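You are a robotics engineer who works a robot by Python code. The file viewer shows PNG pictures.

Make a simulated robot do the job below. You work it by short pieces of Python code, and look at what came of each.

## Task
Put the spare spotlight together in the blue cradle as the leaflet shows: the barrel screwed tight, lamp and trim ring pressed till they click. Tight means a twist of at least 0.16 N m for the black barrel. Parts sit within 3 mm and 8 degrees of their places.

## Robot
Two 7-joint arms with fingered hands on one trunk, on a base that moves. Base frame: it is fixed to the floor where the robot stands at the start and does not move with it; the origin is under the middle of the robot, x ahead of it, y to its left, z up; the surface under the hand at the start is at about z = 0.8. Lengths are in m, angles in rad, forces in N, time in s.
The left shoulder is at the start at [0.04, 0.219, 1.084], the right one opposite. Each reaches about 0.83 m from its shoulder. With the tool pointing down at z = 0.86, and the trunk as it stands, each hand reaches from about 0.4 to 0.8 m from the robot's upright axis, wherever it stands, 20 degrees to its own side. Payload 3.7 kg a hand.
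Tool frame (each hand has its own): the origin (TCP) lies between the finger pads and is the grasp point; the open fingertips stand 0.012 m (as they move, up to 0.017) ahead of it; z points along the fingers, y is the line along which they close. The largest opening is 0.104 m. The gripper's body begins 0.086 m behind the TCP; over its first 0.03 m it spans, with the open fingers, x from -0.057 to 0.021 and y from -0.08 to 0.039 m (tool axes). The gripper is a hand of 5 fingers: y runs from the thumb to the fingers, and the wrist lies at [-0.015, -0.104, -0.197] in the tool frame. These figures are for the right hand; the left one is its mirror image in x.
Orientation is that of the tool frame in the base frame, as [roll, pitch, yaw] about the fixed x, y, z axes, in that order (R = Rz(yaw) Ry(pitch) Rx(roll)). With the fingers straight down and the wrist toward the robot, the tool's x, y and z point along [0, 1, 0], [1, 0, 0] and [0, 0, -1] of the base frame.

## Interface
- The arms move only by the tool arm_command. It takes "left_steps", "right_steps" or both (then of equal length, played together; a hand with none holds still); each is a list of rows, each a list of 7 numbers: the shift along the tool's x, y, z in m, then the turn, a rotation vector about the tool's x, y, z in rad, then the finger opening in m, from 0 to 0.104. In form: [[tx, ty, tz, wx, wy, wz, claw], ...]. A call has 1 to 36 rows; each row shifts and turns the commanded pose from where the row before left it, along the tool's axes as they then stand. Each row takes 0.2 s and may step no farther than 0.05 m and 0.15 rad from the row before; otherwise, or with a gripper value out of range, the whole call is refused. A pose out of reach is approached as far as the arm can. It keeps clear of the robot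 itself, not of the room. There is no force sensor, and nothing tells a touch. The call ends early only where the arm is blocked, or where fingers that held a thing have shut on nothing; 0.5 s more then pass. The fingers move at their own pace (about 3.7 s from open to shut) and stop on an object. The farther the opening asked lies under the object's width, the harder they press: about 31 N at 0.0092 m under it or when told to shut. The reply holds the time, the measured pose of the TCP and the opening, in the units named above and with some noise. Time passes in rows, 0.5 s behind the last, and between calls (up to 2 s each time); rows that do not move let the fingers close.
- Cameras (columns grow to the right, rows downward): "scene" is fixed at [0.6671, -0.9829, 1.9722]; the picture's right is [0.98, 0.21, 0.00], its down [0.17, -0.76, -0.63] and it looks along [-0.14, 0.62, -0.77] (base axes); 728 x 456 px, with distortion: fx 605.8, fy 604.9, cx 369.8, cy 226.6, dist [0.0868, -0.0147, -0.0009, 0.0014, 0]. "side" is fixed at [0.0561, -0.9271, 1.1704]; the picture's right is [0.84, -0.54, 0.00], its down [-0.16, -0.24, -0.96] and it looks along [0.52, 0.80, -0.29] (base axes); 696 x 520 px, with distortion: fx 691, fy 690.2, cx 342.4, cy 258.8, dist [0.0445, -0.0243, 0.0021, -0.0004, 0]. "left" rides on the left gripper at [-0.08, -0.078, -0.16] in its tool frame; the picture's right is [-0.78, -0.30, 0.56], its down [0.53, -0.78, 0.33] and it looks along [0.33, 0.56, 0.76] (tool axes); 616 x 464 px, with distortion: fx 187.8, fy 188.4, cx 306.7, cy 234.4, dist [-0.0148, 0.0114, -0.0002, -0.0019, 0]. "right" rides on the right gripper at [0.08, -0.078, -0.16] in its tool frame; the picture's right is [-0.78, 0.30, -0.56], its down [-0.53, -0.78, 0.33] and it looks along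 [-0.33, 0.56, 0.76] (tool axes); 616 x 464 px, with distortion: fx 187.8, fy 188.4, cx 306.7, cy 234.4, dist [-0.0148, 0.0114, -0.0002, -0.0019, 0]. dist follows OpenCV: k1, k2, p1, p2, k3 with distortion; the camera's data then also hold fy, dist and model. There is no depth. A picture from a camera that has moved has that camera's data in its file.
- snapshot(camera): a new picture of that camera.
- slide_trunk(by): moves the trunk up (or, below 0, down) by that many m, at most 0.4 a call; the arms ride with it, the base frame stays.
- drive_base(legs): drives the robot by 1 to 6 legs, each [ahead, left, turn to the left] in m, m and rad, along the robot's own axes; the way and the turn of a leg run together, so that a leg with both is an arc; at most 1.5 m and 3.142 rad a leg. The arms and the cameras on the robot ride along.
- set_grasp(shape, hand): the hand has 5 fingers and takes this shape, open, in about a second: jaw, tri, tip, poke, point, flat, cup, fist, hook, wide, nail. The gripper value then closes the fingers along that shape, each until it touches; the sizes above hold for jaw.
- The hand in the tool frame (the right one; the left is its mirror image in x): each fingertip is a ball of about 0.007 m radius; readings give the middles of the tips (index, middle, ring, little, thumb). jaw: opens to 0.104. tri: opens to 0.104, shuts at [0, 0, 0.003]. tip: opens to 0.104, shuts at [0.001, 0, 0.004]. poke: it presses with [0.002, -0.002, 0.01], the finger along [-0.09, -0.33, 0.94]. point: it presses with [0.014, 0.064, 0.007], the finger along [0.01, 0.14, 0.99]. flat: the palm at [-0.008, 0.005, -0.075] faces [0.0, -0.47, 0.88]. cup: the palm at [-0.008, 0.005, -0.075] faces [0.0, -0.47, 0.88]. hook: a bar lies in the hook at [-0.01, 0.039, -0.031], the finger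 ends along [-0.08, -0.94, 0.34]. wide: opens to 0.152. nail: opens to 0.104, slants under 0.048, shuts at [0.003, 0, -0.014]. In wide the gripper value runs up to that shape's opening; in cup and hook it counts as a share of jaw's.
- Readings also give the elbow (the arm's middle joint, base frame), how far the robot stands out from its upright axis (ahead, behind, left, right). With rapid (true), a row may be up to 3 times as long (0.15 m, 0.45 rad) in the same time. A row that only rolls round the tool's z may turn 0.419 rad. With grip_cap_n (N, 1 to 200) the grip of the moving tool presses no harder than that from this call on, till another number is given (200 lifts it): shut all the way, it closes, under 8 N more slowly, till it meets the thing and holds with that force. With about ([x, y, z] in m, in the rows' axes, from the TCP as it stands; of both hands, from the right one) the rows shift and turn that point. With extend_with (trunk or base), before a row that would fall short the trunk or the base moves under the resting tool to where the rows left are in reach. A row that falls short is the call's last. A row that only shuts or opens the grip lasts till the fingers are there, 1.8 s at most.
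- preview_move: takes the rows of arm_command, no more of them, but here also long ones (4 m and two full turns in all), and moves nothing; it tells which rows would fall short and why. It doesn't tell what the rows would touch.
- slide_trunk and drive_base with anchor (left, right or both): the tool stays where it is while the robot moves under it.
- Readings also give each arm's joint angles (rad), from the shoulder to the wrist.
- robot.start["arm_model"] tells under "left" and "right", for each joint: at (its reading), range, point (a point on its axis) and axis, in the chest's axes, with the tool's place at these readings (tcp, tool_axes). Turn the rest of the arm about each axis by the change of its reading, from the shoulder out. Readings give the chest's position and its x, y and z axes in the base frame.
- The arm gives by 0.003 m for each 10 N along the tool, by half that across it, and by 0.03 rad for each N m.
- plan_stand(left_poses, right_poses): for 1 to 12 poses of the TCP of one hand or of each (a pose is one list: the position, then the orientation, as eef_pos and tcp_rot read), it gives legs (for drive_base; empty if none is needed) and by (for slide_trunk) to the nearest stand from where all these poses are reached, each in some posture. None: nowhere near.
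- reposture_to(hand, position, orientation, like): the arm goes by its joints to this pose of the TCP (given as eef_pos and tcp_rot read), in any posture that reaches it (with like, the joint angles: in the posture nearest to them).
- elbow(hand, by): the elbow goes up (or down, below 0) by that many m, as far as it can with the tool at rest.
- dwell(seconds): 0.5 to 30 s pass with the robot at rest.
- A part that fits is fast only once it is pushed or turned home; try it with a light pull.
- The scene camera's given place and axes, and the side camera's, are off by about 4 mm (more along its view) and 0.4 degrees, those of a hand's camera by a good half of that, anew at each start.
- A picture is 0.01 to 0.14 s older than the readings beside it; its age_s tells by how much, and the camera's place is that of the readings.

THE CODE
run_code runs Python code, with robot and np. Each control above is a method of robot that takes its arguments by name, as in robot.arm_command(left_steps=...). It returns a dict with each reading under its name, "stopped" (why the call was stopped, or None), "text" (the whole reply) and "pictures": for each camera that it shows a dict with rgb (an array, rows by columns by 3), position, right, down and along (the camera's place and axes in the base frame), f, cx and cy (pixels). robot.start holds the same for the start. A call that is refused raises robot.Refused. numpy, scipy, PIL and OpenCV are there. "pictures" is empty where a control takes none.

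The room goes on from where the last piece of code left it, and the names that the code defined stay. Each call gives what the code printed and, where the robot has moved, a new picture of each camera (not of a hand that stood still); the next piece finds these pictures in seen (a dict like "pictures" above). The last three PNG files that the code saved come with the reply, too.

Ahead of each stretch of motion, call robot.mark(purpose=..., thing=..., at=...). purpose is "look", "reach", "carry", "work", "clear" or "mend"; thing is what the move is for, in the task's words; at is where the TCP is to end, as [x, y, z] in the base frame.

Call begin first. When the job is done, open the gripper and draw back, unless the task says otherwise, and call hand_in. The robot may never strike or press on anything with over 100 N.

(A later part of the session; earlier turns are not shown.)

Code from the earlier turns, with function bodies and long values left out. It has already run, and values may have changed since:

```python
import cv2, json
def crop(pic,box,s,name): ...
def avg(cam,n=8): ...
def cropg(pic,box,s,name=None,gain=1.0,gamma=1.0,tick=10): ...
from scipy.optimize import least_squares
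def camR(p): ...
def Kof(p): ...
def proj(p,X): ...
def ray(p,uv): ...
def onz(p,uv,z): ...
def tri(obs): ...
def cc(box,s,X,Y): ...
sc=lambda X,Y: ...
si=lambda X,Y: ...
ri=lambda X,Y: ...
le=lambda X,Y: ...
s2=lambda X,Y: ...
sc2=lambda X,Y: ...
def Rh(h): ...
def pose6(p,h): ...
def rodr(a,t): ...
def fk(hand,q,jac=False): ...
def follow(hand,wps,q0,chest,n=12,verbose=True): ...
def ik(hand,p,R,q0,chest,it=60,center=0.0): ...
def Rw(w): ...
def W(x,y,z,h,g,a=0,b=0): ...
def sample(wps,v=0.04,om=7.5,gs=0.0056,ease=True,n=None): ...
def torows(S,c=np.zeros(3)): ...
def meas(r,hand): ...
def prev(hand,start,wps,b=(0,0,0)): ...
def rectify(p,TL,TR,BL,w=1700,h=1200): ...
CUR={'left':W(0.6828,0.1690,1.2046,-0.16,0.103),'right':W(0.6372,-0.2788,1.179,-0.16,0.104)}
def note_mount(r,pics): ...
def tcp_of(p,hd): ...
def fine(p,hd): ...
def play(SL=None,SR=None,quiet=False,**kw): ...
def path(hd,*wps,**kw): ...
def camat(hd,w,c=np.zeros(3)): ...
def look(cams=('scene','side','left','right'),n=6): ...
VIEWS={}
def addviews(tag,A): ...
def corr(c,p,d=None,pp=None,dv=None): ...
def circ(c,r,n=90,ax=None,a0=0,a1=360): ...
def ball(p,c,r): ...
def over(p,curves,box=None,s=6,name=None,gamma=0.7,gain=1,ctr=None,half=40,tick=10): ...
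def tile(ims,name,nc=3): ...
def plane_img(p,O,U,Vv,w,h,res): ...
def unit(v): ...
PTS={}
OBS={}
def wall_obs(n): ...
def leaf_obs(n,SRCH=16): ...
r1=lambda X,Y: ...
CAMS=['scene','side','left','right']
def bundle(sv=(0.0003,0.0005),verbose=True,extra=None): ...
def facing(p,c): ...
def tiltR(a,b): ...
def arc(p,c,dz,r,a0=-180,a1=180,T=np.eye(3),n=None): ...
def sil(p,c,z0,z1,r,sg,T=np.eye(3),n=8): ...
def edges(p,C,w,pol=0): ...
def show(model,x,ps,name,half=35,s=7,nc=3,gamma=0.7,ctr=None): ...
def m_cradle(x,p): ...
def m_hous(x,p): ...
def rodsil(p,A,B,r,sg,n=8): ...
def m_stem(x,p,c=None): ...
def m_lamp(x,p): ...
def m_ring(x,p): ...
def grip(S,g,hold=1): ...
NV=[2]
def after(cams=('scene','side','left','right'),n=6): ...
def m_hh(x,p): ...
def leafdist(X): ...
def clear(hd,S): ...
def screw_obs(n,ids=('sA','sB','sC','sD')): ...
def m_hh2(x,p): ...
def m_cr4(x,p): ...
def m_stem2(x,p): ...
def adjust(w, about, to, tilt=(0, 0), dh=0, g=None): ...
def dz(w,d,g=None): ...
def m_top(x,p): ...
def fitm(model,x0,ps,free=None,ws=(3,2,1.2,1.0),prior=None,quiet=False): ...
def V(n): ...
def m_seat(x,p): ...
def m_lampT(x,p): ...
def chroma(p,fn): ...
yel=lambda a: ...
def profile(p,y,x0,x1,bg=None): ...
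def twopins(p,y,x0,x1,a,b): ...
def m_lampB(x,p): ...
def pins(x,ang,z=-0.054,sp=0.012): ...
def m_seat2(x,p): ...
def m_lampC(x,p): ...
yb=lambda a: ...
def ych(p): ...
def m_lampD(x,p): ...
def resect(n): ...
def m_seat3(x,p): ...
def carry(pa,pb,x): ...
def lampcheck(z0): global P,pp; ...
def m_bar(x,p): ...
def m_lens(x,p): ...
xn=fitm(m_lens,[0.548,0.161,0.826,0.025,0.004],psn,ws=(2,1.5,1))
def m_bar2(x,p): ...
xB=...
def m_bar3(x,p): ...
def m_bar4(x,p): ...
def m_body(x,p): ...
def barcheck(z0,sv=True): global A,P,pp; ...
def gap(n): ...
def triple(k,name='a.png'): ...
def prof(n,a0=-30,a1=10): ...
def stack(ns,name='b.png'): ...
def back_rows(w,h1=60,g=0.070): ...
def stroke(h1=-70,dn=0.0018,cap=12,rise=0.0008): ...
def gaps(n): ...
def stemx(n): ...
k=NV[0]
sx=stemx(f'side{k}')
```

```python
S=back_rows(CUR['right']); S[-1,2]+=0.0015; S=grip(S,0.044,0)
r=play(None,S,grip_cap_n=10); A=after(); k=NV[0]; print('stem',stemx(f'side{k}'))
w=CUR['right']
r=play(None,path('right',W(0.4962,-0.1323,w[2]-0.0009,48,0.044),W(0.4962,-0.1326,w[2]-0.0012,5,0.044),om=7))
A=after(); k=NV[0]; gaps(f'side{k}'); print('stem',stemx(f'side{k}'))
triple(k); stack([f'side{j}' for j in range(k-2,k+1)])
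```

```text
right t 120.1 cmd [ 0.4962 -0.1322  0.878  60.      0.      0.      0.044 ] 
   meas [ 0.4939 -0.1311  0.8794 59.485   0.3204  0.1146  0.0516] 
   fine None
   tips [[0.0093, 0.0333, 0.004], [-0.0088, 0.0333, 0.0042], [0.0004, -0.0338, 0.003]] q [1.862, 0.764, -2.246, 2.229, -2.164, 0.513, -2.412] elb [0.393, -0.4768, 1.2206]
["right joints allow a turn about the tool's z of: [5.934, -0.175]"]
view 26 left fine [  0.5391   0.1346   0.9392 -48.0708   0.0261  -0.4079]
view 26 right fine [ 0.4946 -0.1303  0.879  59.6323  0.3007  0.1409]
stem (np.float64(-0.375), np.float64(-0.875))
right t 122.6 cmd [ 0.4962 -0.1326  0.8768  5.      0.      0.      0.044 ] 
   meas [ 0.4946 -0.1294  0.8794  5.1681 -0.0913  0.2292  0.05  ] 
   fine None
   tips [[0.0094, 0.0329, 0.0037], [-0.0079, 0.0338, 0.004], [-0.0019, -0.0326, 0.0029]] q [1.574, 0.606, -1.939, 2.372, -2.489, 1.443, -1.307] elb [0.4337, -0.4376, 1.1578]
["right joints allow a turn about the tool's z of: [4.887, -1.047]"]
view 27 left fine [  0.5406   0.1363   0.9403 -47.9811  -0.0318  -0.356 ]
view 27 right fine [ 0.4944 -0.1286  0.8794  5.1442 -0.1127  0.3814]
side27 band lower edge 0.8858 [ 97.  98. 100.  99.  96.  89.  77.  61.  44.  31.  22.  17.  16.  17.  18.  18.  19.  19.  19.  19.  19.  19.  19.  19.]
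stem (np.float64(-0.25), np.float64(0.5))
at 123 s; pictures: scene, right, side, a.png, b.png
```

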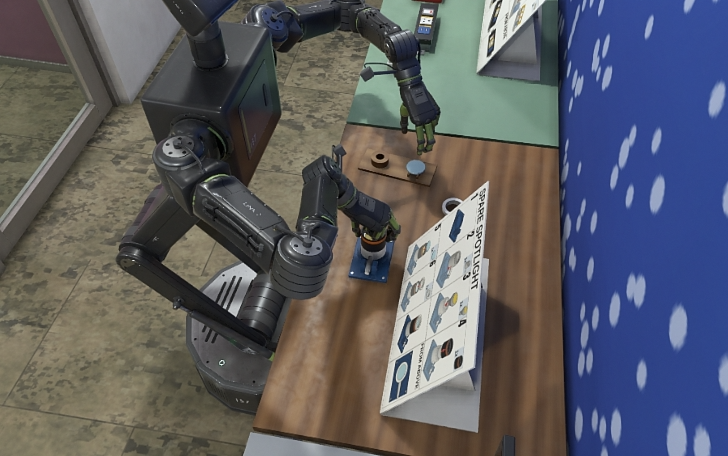

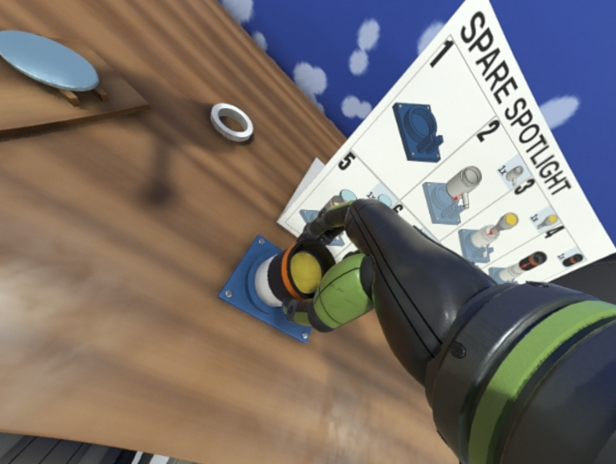

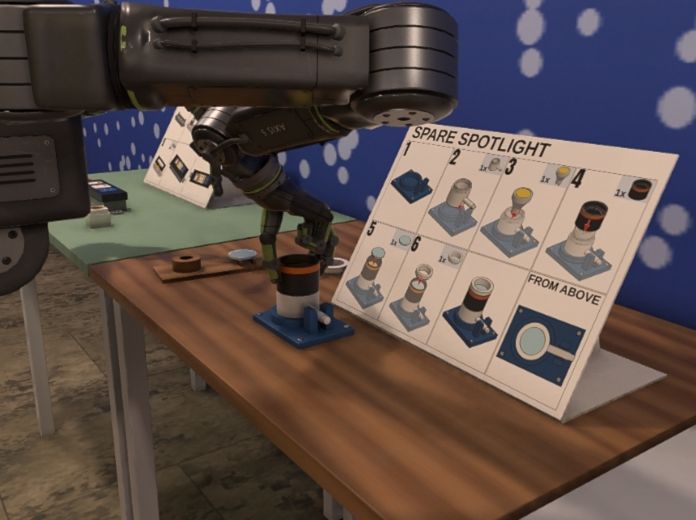

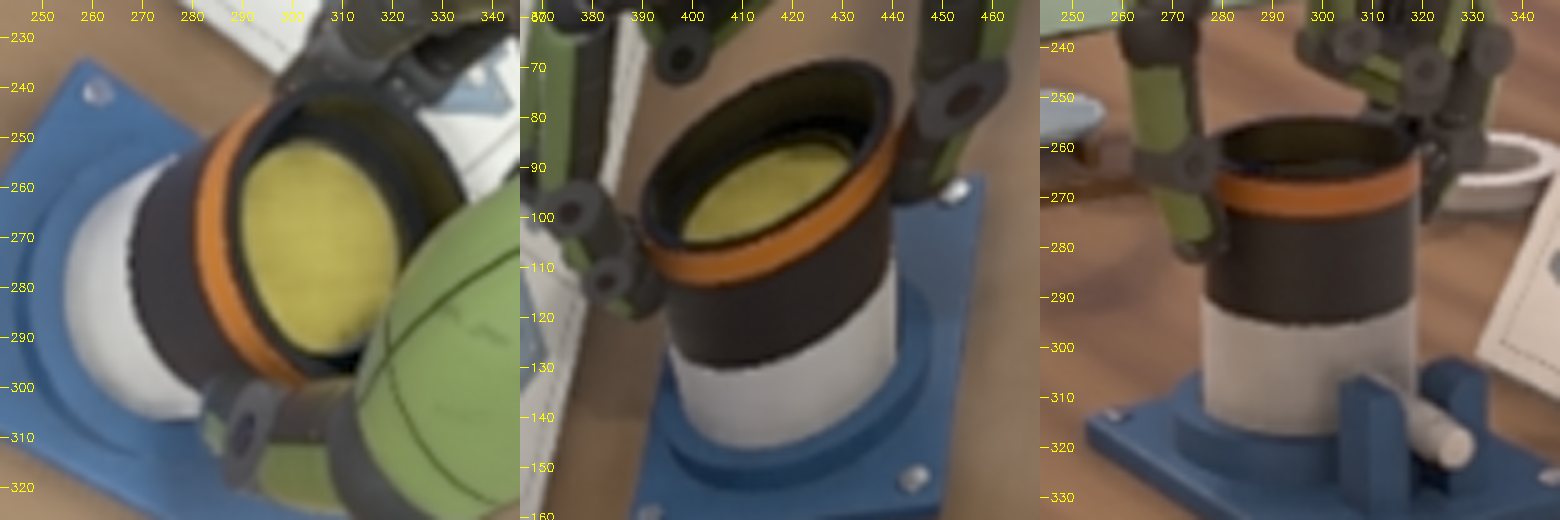

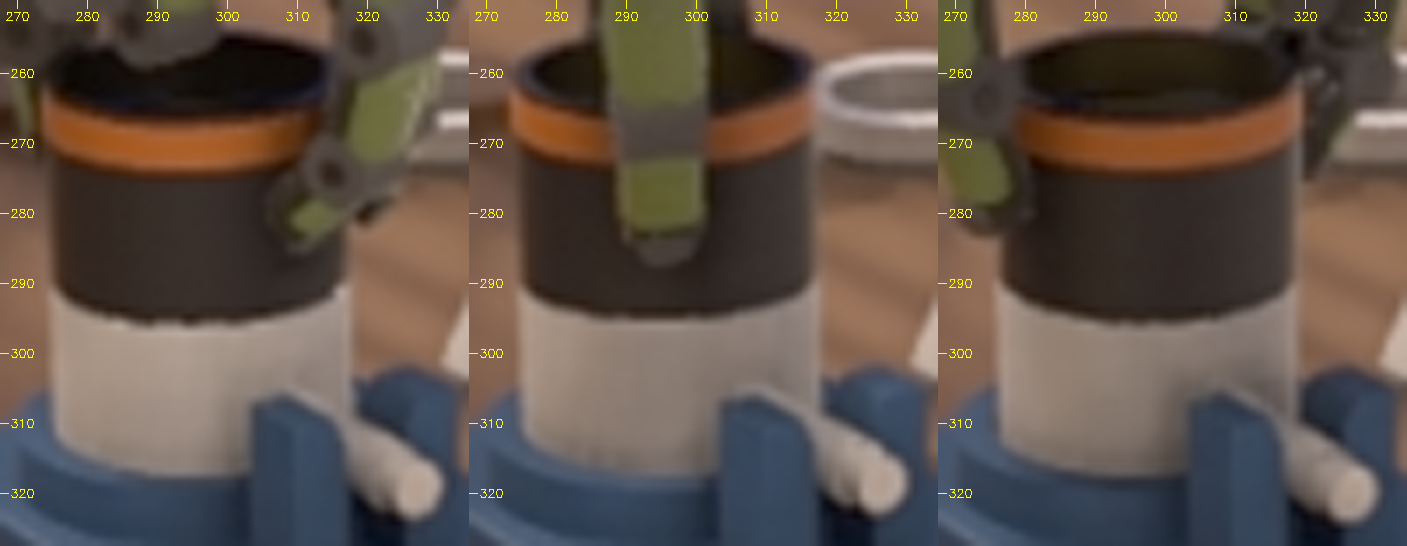

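```python
w=CUR['right'].copy(); w[3]=-17; w[1]-=0.0004
r=play(None,path('right',w,om=5),grip_cap_n=12)
A=after(); k=NV[0]; gaps(f'side{k}'); print('stem',stemx(f'side{k}'))
triple(k); stack([f'side{j}' for j in range(k-2,k+1)])
tile([cropg(V(n),(345,215,400,285),9,gamma=0.7) for n in ('scene14','scene27',f'scene{k}')],'c.png')
```

```text
right t 124.3 cmd [  0.4962  -0.133    0.8768 -17.       0.       0.       0.044 ] 
   meas [  0.4956  -0.1288   0.8815 -17.1783  -0.4923   0.2865   0.0474] 
   fine None
   tips [[0.0076, 0.0288, 0.0038], [-0.0079, 0.0339, 0.0028], [0.0047, -0.0289, 0.0021]] q [1.511, 0.461, -1.854, 2.304, -2.363, 1.754, -0.963] elb [0.4542, -0.3956, 1.139]
["right joints allow a turn about the tool's z of: [4.538, -1.396]"]
view 28 left fine [  0.5405   0.1361   0.9403 -48.0082  -0.0387  -0.3548]
view 28 right fine [  0.4957  -0.1296   0.8824 -17.3141  -0.4984   0.4081]
side28 band lower edge 0.8804 [82. 66. 51. 37. 28. 22. 19. 18. 18. 18. 19. 19. 19. 19. 19. 19. 19. 19. 19. 19. 19. 19. 19. 19.]
stem (np.float64(-2.0), np.float64(3.625))
at 124 s; pictures: scene, right, side, a.png, b.png, c.png
```

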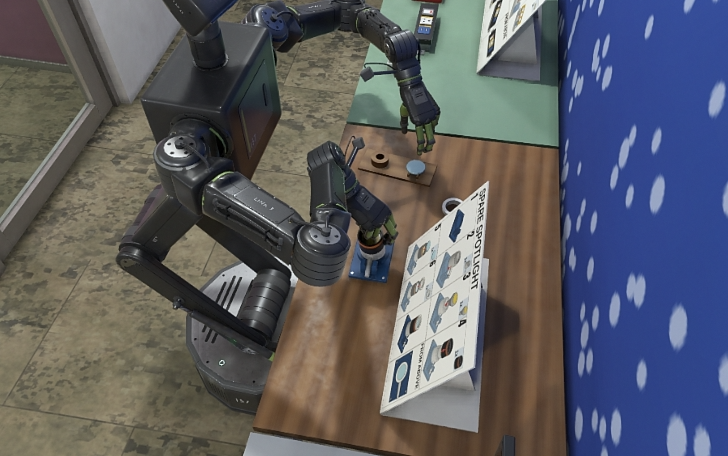

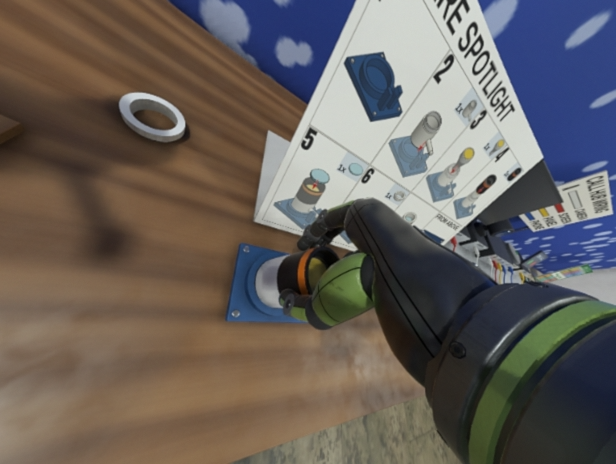

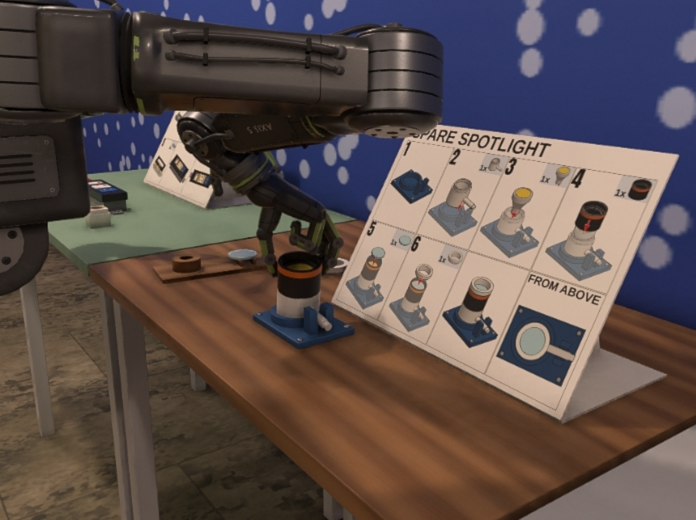

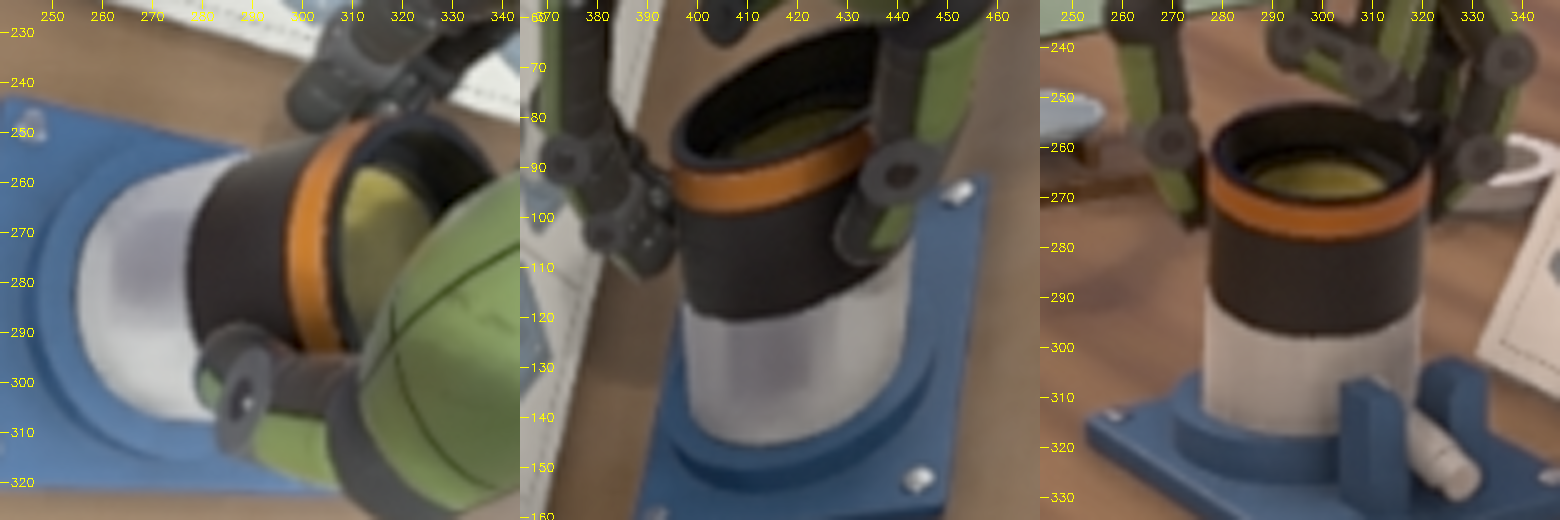

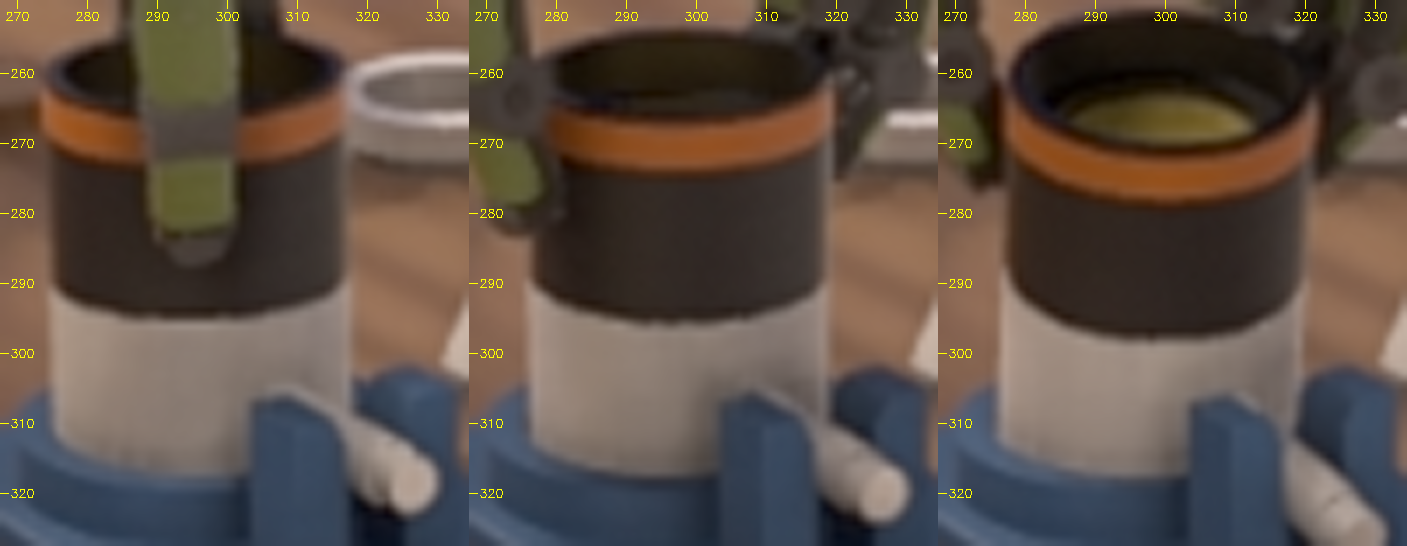

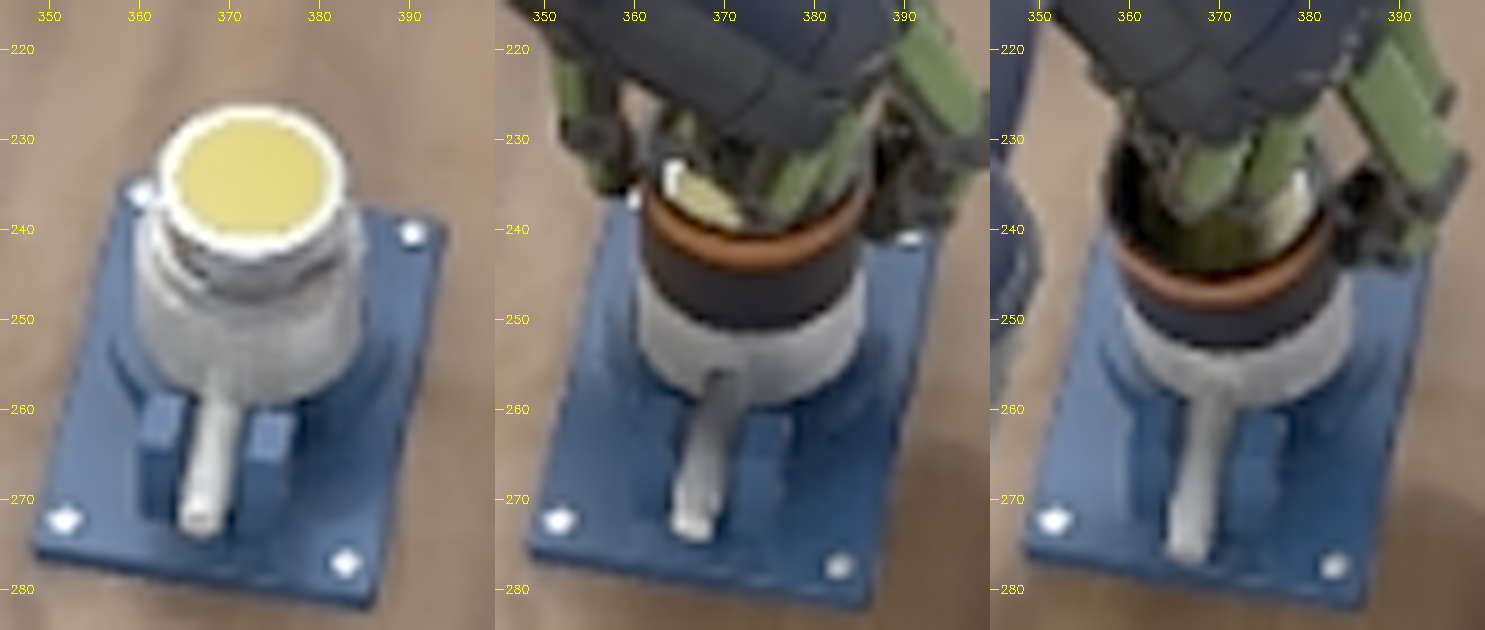

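```python
robot.mark(purpose='mend',thing='black barrel',at=[0.4945,-0.1315,0.879])
w=CUR['right']; S=[w]
for i,g in enumerate([0.048,0.052,0.056,0.060,0.064,0.066]):
    b=w.copy(); b[6]=g; b[2]=w[2]+0.0002*(i+1); S.append(b)
r=play(None,np.array(S))
A=after(); k=NV[0]; gaps(f'side{k}'); print('stem',stemx(f'side{k}'))
triple(k)
for c in ('left','right'): wall_obs(f'{c}{k}'); resect(f'{c}{k}')
P={c:V(f'{c}{k}') for c in CAMS}; pp=[P[c] for c in ['right','left','side']]
def m_bar5(x,p):
    c=x[:3]; T=tiltR(x[3],x[4]); a,b={'right':(-70,30),'left':(-60,20),'side':(-60,70)}[p['cam']]
    return [(arc(p,c,-x[8],x[10],a,b,T),1),(arc(p,c,-x[9],x[10],a,b,T),-1)]+([sil(p,c,-0.068,-0.03,0.0295,s,T,14) for s in (1,-1)] if p['cam']!='right' else [sil(p,c,-0.068,-0.02,0.0295,-1,T,14)])
xB5=fitm(m_bar5,np.r_[0.4937,-0.1315,0.896,xB[3:]],pp,free=[0,1,2,3,4],ws=(3,2,1.5,1))
```

```text
right t 126.8 cmd [  0.4962  -0.133    0.878  -17.       0.       0.       0.066 ] 
   meas [  0.4928  -0.1308   0.8809 -17.4062   0.034   -0.       0.0647] 
   fine None
   tips [[0.0085, 0.0403, 0.0045], [-0.0086, 0.0405, 0.0041], [0.0005, -0.0414, 0.0031]] q [1.51, 0.464, -1.854, 2.307, -2.353, 1.756, -0.965] elb [0.4528, -0.3933, 1.1383]
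["right joints allow a turn about the tool's z of: [4.538, -1.396]"]
view 29 left fine [  0.5406   0.136    0.9404 -48.0112  -0.0268  -0.3548]
view 29 right fine [  0.4935  -0.1302   0.8811 -17.2921  -0.0408   0.0883]
side29 band lower edge 0.8856 [113. 115. 117. 115. 105.  88.  68.  49.  33.  22.  18.  17.  18.  19.  20.  20.  20.  20.  20.  20.  20.  20.  20.  20.]
stem (np.float64(0.25), np.float64(-0.125))
left29 20 [ 1.05 -0.13 -0.46 -0.51 -0.17 -1.05]
right29 32 [ 0.53  0.21  0.71  1.08 -0.73  0.28]
fit [ 0.4941 -0.132   0.8958 -0.0004  0.0057  0.026   0.0292  0.0419  0.0016  0.0104  0.0295] sd(mm) [0.08 0.06 0.07 1.89 2.33] med 0.19
at 127 s; pictures: scene, right, side, a.png
```

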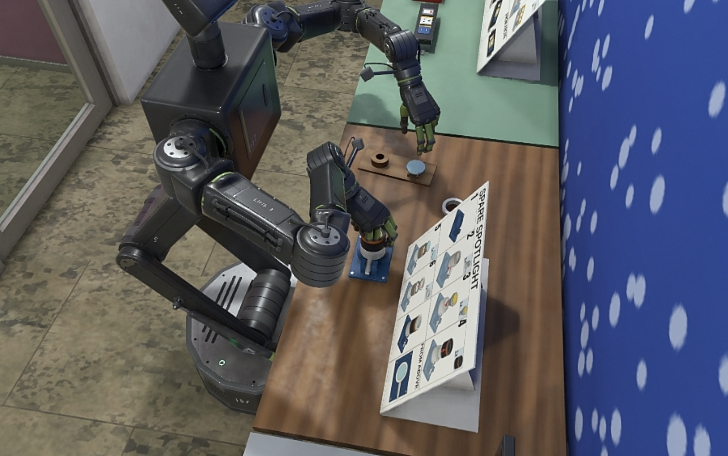

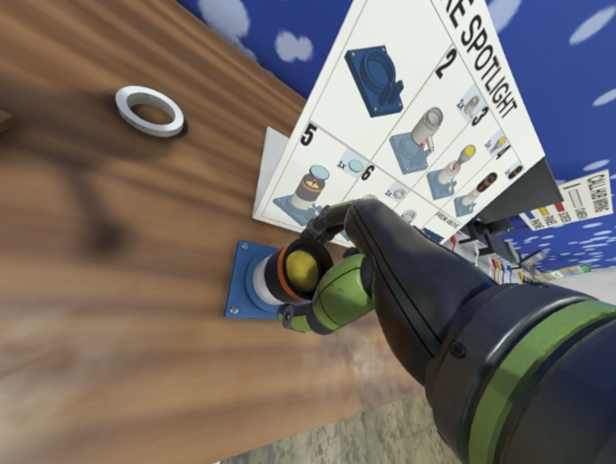

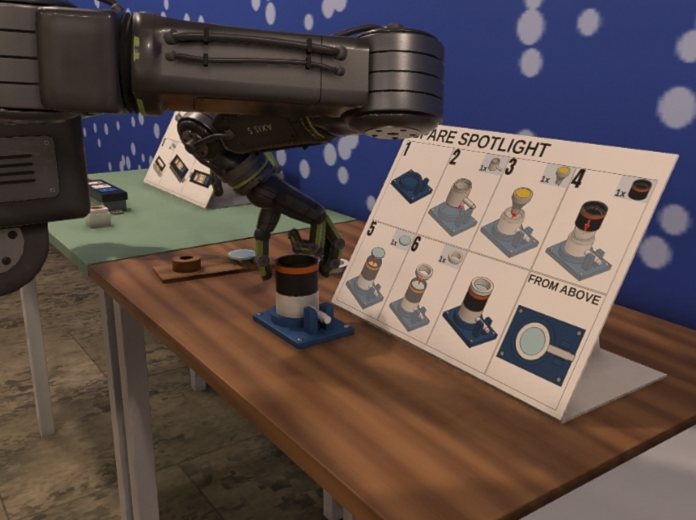

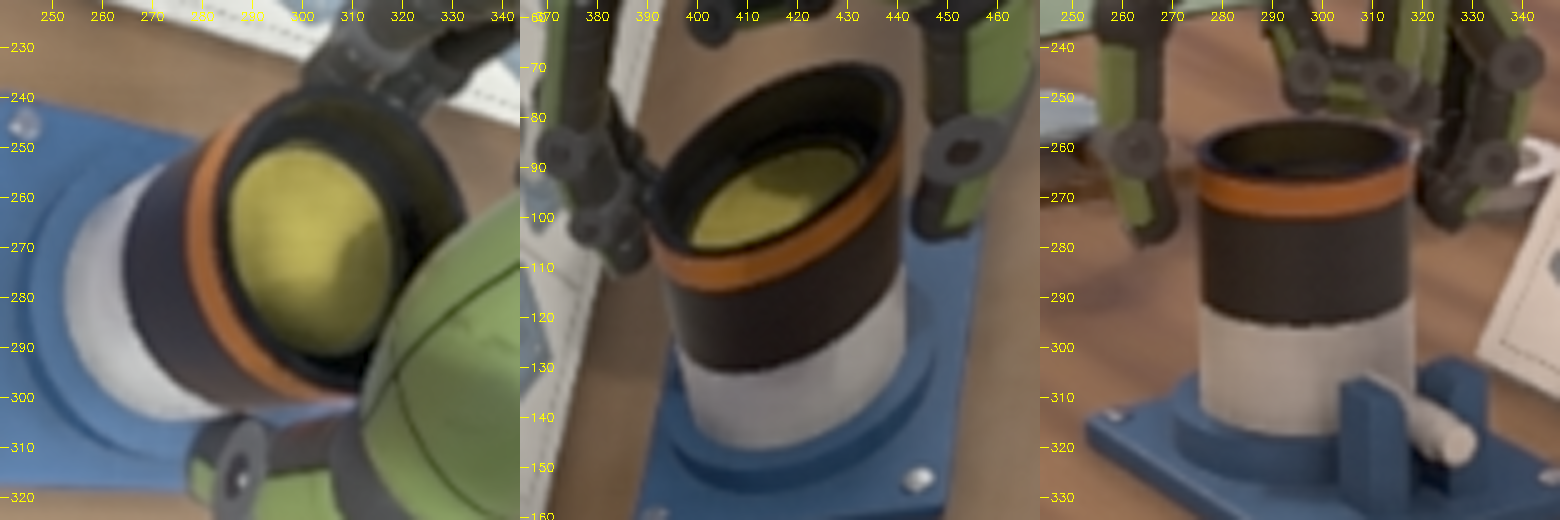

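```python
robot.mark(purpose='work',thing='black barrel',at=[0.4945,-0.132,0.879])
w=CUR['right'].copy(); w[:2]+=[0.001,-0.0015]; w[6]=0.062
S=grip(np.array([CUR['right'],w]),0.040,0); S=np.vstack([S,dz(S[-1],-0.002),dz(S[-1],-0.0035)])
r=play(None,S,grip_cap_n=26); A=after(('side','right')); k=NV[0]; print('stem',stemx(f'side{k}')); h0=meas(r,'right')[3]; hf0=fine(A['right'],'right')[3]; kb=k
w=CUR['right'].copy(); w[3]-=4
r=play(None,path('right',w,om=1.5,ease=False)); A=after(); k=NV[0]; print('stem',stemx(f'side{k}'))
print('lag',meas(r,'right')[3]-(h0-4),fine(A['right'],'right')[3]-(hf0-4))
triple(k); stack([f'side{j}' for j in range(k-2,k+1)])
```

```text
right t 128.5 cmd [  0.4972  -0.1345   0.8745 -17.       0.       0.       0.04  ] 
   meas [  0.4936  -0.1317   0.8801 -17.4063  -0.0913   0.1146   0.0466] 
   fine None
   tips [[0.008, 0.033, 0.0041], [-0.01, 0.0322, 0.0032], [-0.0002, -0.0332, 0.0028]] q [1.51, 0.468, -1.855, 2.302, -2.358, 1.749, -0.97] elb [0.4523, -0.3967, 1.1399]
["right joints allow a turn about the tool's z of: [4.538, -1.571]"]
view 30 right fine [  0.4926  -0.1317   0.8798 -17.2655   0.0105   0.0728]
stem (np.float64(0.75), np.float64(-0.25))
right t 129.5 cmd [  0.4972  -0.1345   0.8745 -21.       0.       0.       0.04  ] 
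   meas [  0.4941  -0.1313   0.8801 -20.9586  -0.034    0.       0.0466] 
   fine None
   tips [[0.0085, 0.0324, 0.004], [-0.0084, 0.0346, 0.0041], [-0.0014, -0.0331, 0.0034]] q [1.552, 0.429, -1.895, 2.281, -2.306, 1.749, -0.878] elb [0.4596, -0.3844, 1.1522]
["right joints allow a turn about the tool's z of: [4.538, -1.571]"]
view 31 left fine [  0.5404   0.1361   0.9405 -48.0131  -0.031   -0.3459]
view 31 right fine [  0.4929  -0.1306   0.8804 -21.047    0.0126   0.0208]
stem (np.float64(0.125), np.float64(0.0))
lag 0.4477529225675383 0.2184839079315708
at 130 s; pictures: scene, right, side, a.png, b.png
```

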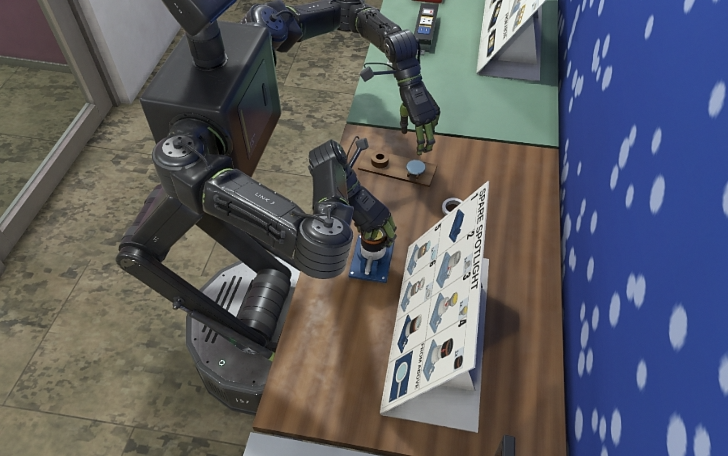

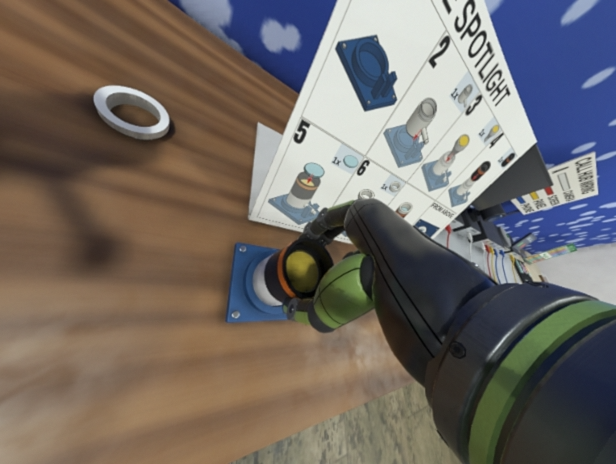

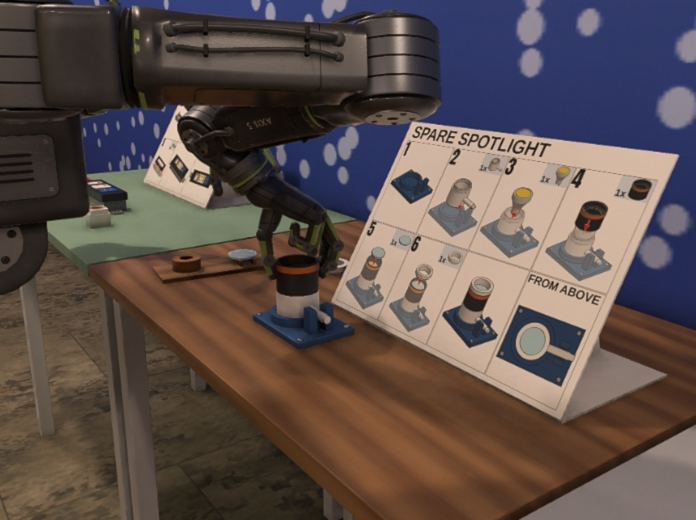

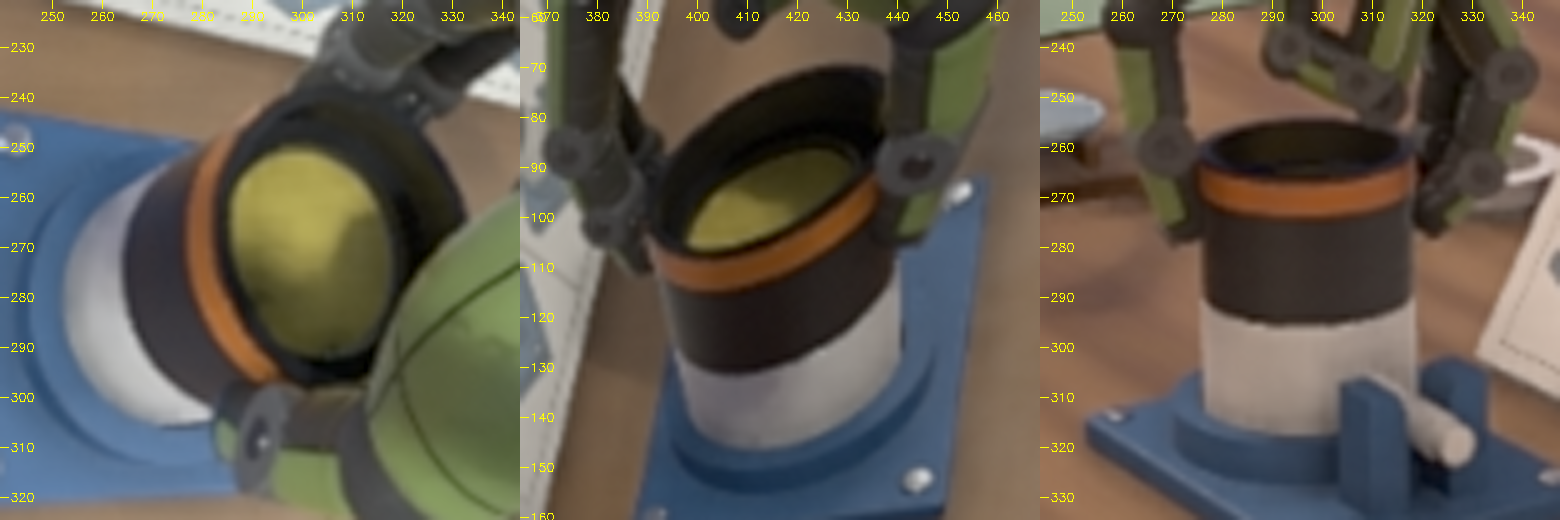

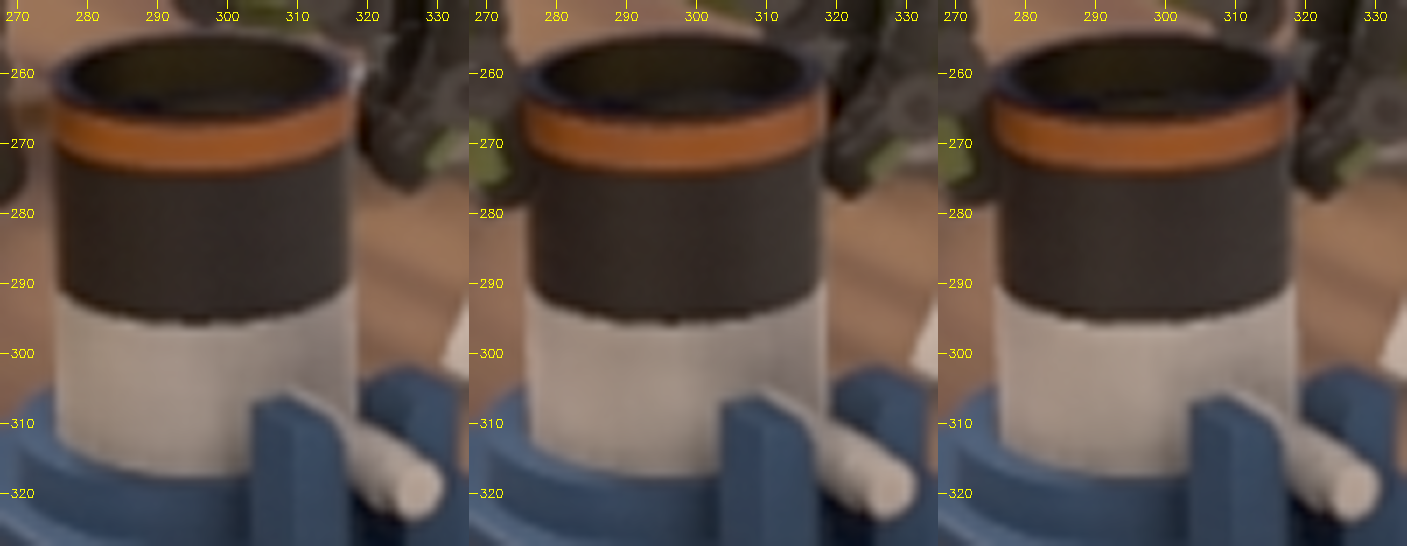

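```python
w=CUR['right'].copy(); w[3]-=4
r=play(None,path('right',w,om=1.5,ease=False)); A=after(); k=NV[0]; print('stem',stemx(f'side{k}'))
print('lag',meas(r,'right')[3]-(h0-8),fine(A['right'],'right')[3]-(hf0-8))
def vis_pose(n):
    # hand pose from the picture alone (leaflet and wall), with a weak prior
    c,p0=VIEWS[n]; leaf_obs(n); js=[j for (m,j) in OBS if m==n and j[0]=='l']
    X=np.array([PTS[j] for j in js]); U=np.array([OBS[(n,j)] for j in js]); sg=np.r_[[0.001]*3,[0.004]*3]
    s=least_squares(lambda d:np.r_[((proj(corr(c,p0,dv=d*sg),X)-U)/0.15).ravel(),d],np.zeros(6),loss='soft_l1')
    return fine(corr(c,p0,d=s.x*sg),c)
for j in range(29,k+1): print(j,vis_pose(f'right{j}'))
triple(k); stack([f'side{j}' for j in range(k-2,k+1)])
```

```text
right t 130.6 cmd [  0.4972  -0.1345   0.8745 -25.       0.       0.       0.04  ] 
   meas [  0.4941  -0.1314   0.8801 -24.5109  -0.0913   0.       0.0464] 
   fine None
   tips [[0.0107, 0.032, 0.0043], [-0.0084, 0.0346, 0.0041], [-0.0034, -0.0338, 0.0037]] q [1.6, 0.393, -1.936, 2.265, -2.246, 1.742, -0.789] elb [0.4608, -0.3766, 1.1656]
["right joints allow a turn about the tool's z of: [4.538, -1.571]"]
view 32 left fine [  0.5404   0.1363   0.9403 -48.0178  -0.0344  -0.3411]
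view 32 right fine [  0.4941  -0.1315   0.8804 -24.4415  -0.1355  -0.1353]
stem (np.float64(-0.125), np.float64(0.125))
lag 0.8954145927564348 0.8239943834931793
29 [  0.4935  -0.1313   0.8809 -17.3391   0.0333   0.0069]
30 [  0.4946  -0.1318   0.8804 -17.3336  -0.0258   0.0988]
31 [  0.4951  -0.1315   0.8805 -21.0765  -0.003    0.0034]
32 [  0.4953  -0.1317   0.8803 -24.5565  -0.0561  -0.067 ]
at 131 s; pictures: scene, right, side, a.png, b.png
```

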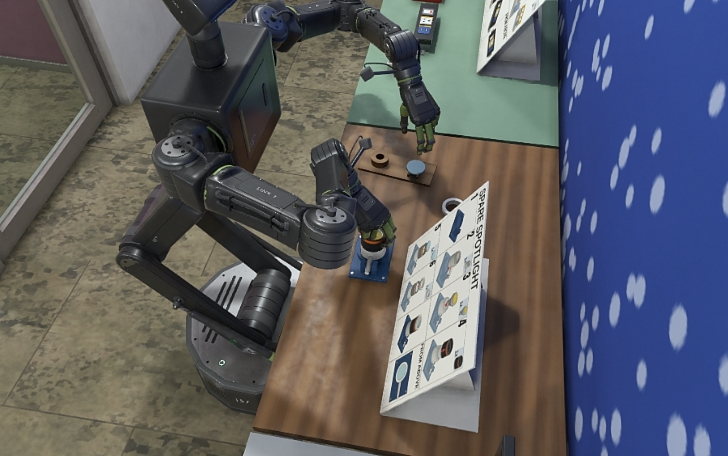

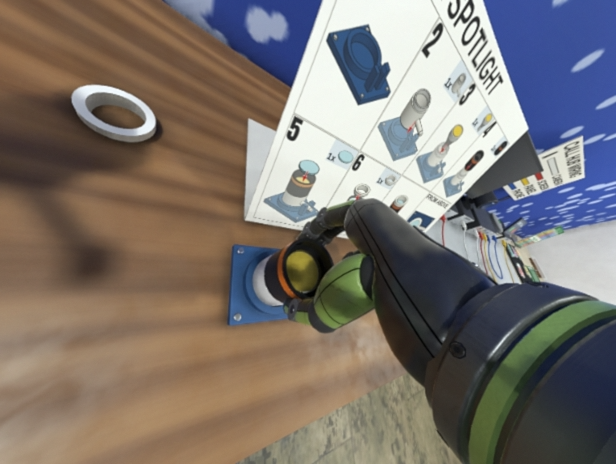

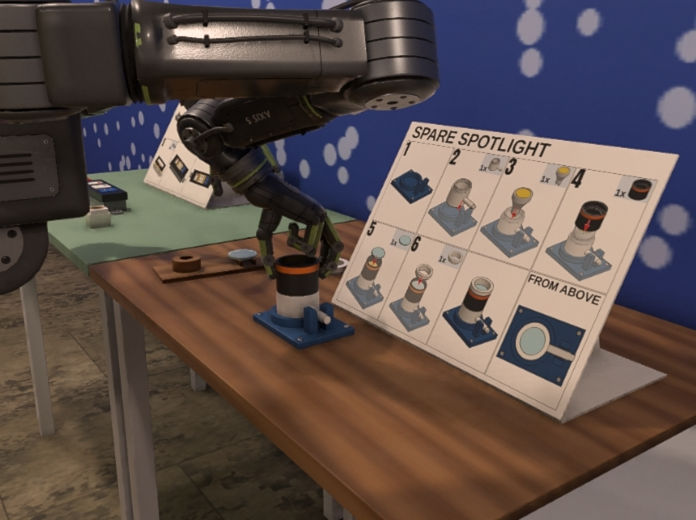

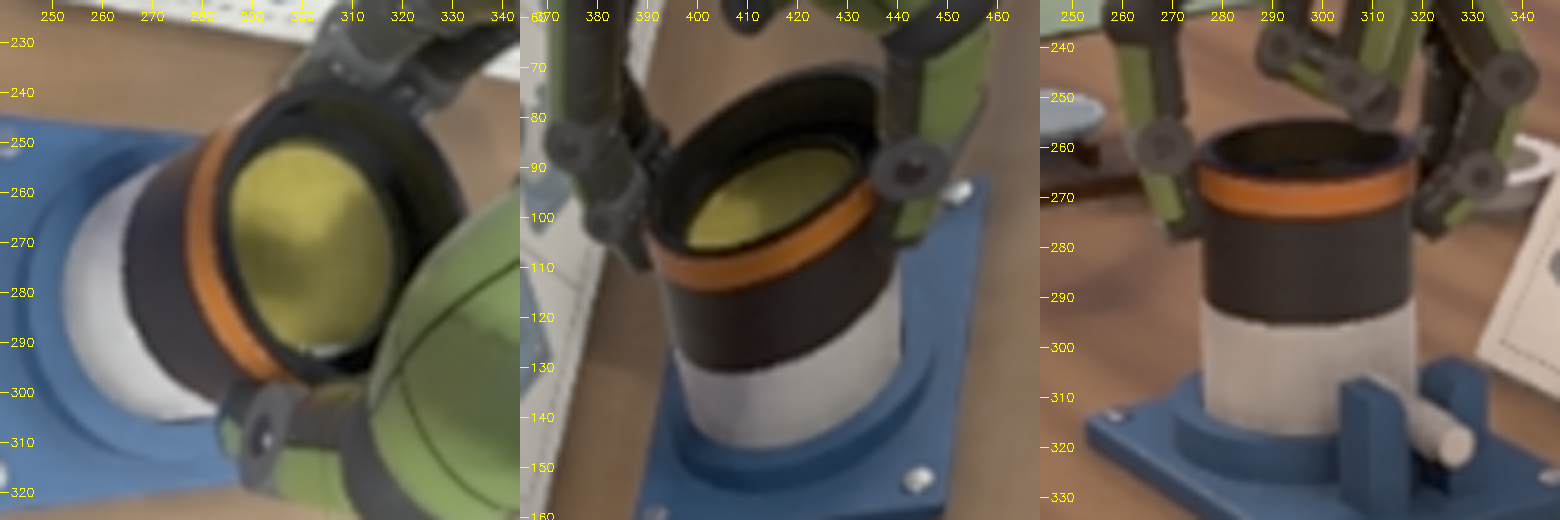

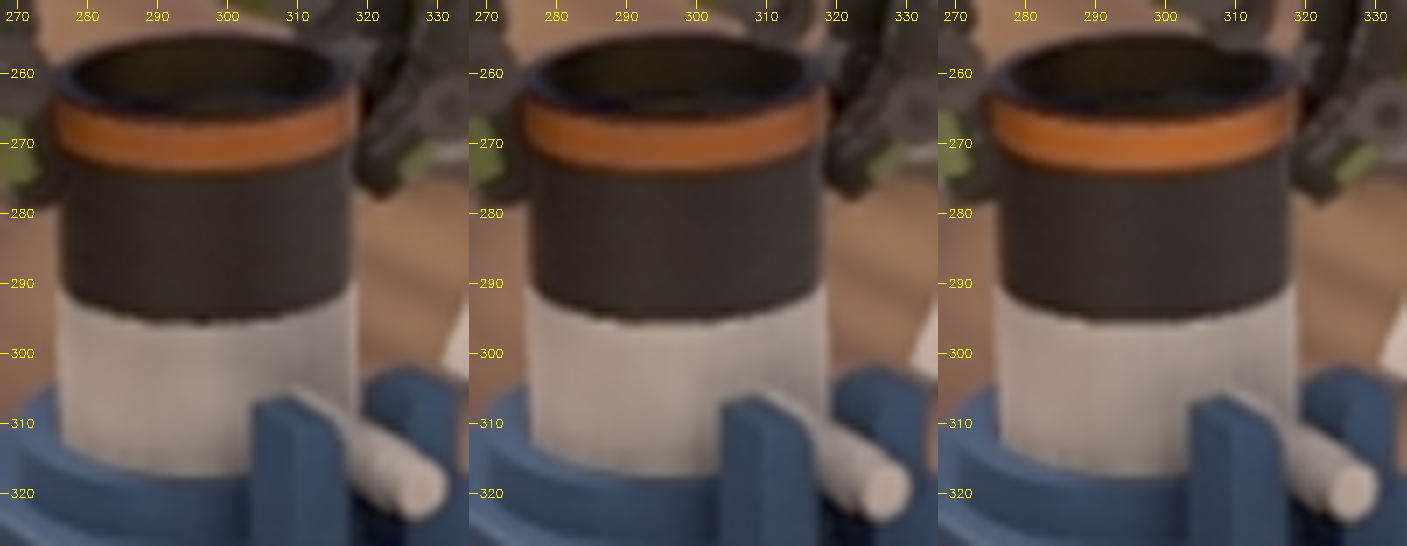

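```python
for n in ['right27','right16']: wall_obs(n); resect(n)
def top(n,c,z,half=0.06,res=0.00025,gamma=0.7):
    m=int(half/res); im,_=plane_img(V(n),np.array([c[0]-half,c[1]+half,z]),np.array([1.,0,0]),np.array([0,-1.,0]),2*m,2*m,res)
    a=np.ascontiguousarray((255*np.clip(im/255,0,1)**gamma).astype(np.uint8))
    for i in range(0,2*m,40):
        for j in range(0,2*m,40): cv2.circle(a,(i,j),1,(255,255,0),-1)
    cv2.circle(a,(m,m),3,(255,0,0),-1); return a
tile([top(n,xn,0.820) for n in ['left1','left14','left8','right27','right16','scene14']],'a.png')
psn=[V(n) for n in ['left0','left1','left8','left14','scene13','side13','right16','right27']]
def m_lens1(x,p): return [(arc(p,x[:3],0,x[3]),-1)]
xn=fitm(m_lens1,xn[:4],psn,ws=(2,1.5,1))
p=V('right27'); 
tile([over(p,[arc(p,xn[:3],0,xn[3]),arc(p,xn[:3],-0.004,xn[3],-90,90)],(0,20,130,125),6),over(V('side1'),[arc(V('side1'),xn[:3],-0.004,xn[3],-90,90)],(220,240,265,275),16),over(V('right32'),[],(60,75,170,150),7),over(V('right27'),[],(200,90,270,150),10)],'b.png',2)
```

```text
right27 21 [ 0.48 -0.16  0.05  0.02 -0.26  0.95]
right16 13 [-0.22  0.13  0.15 -0.43  0.31 -0.36]
fit [0.548  0.1614 0.8238 0.0257] sd(mm) [0.05 0.05 0.06 0.03] med 0.19
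at 131 s; pictures: a.png, b.png
```

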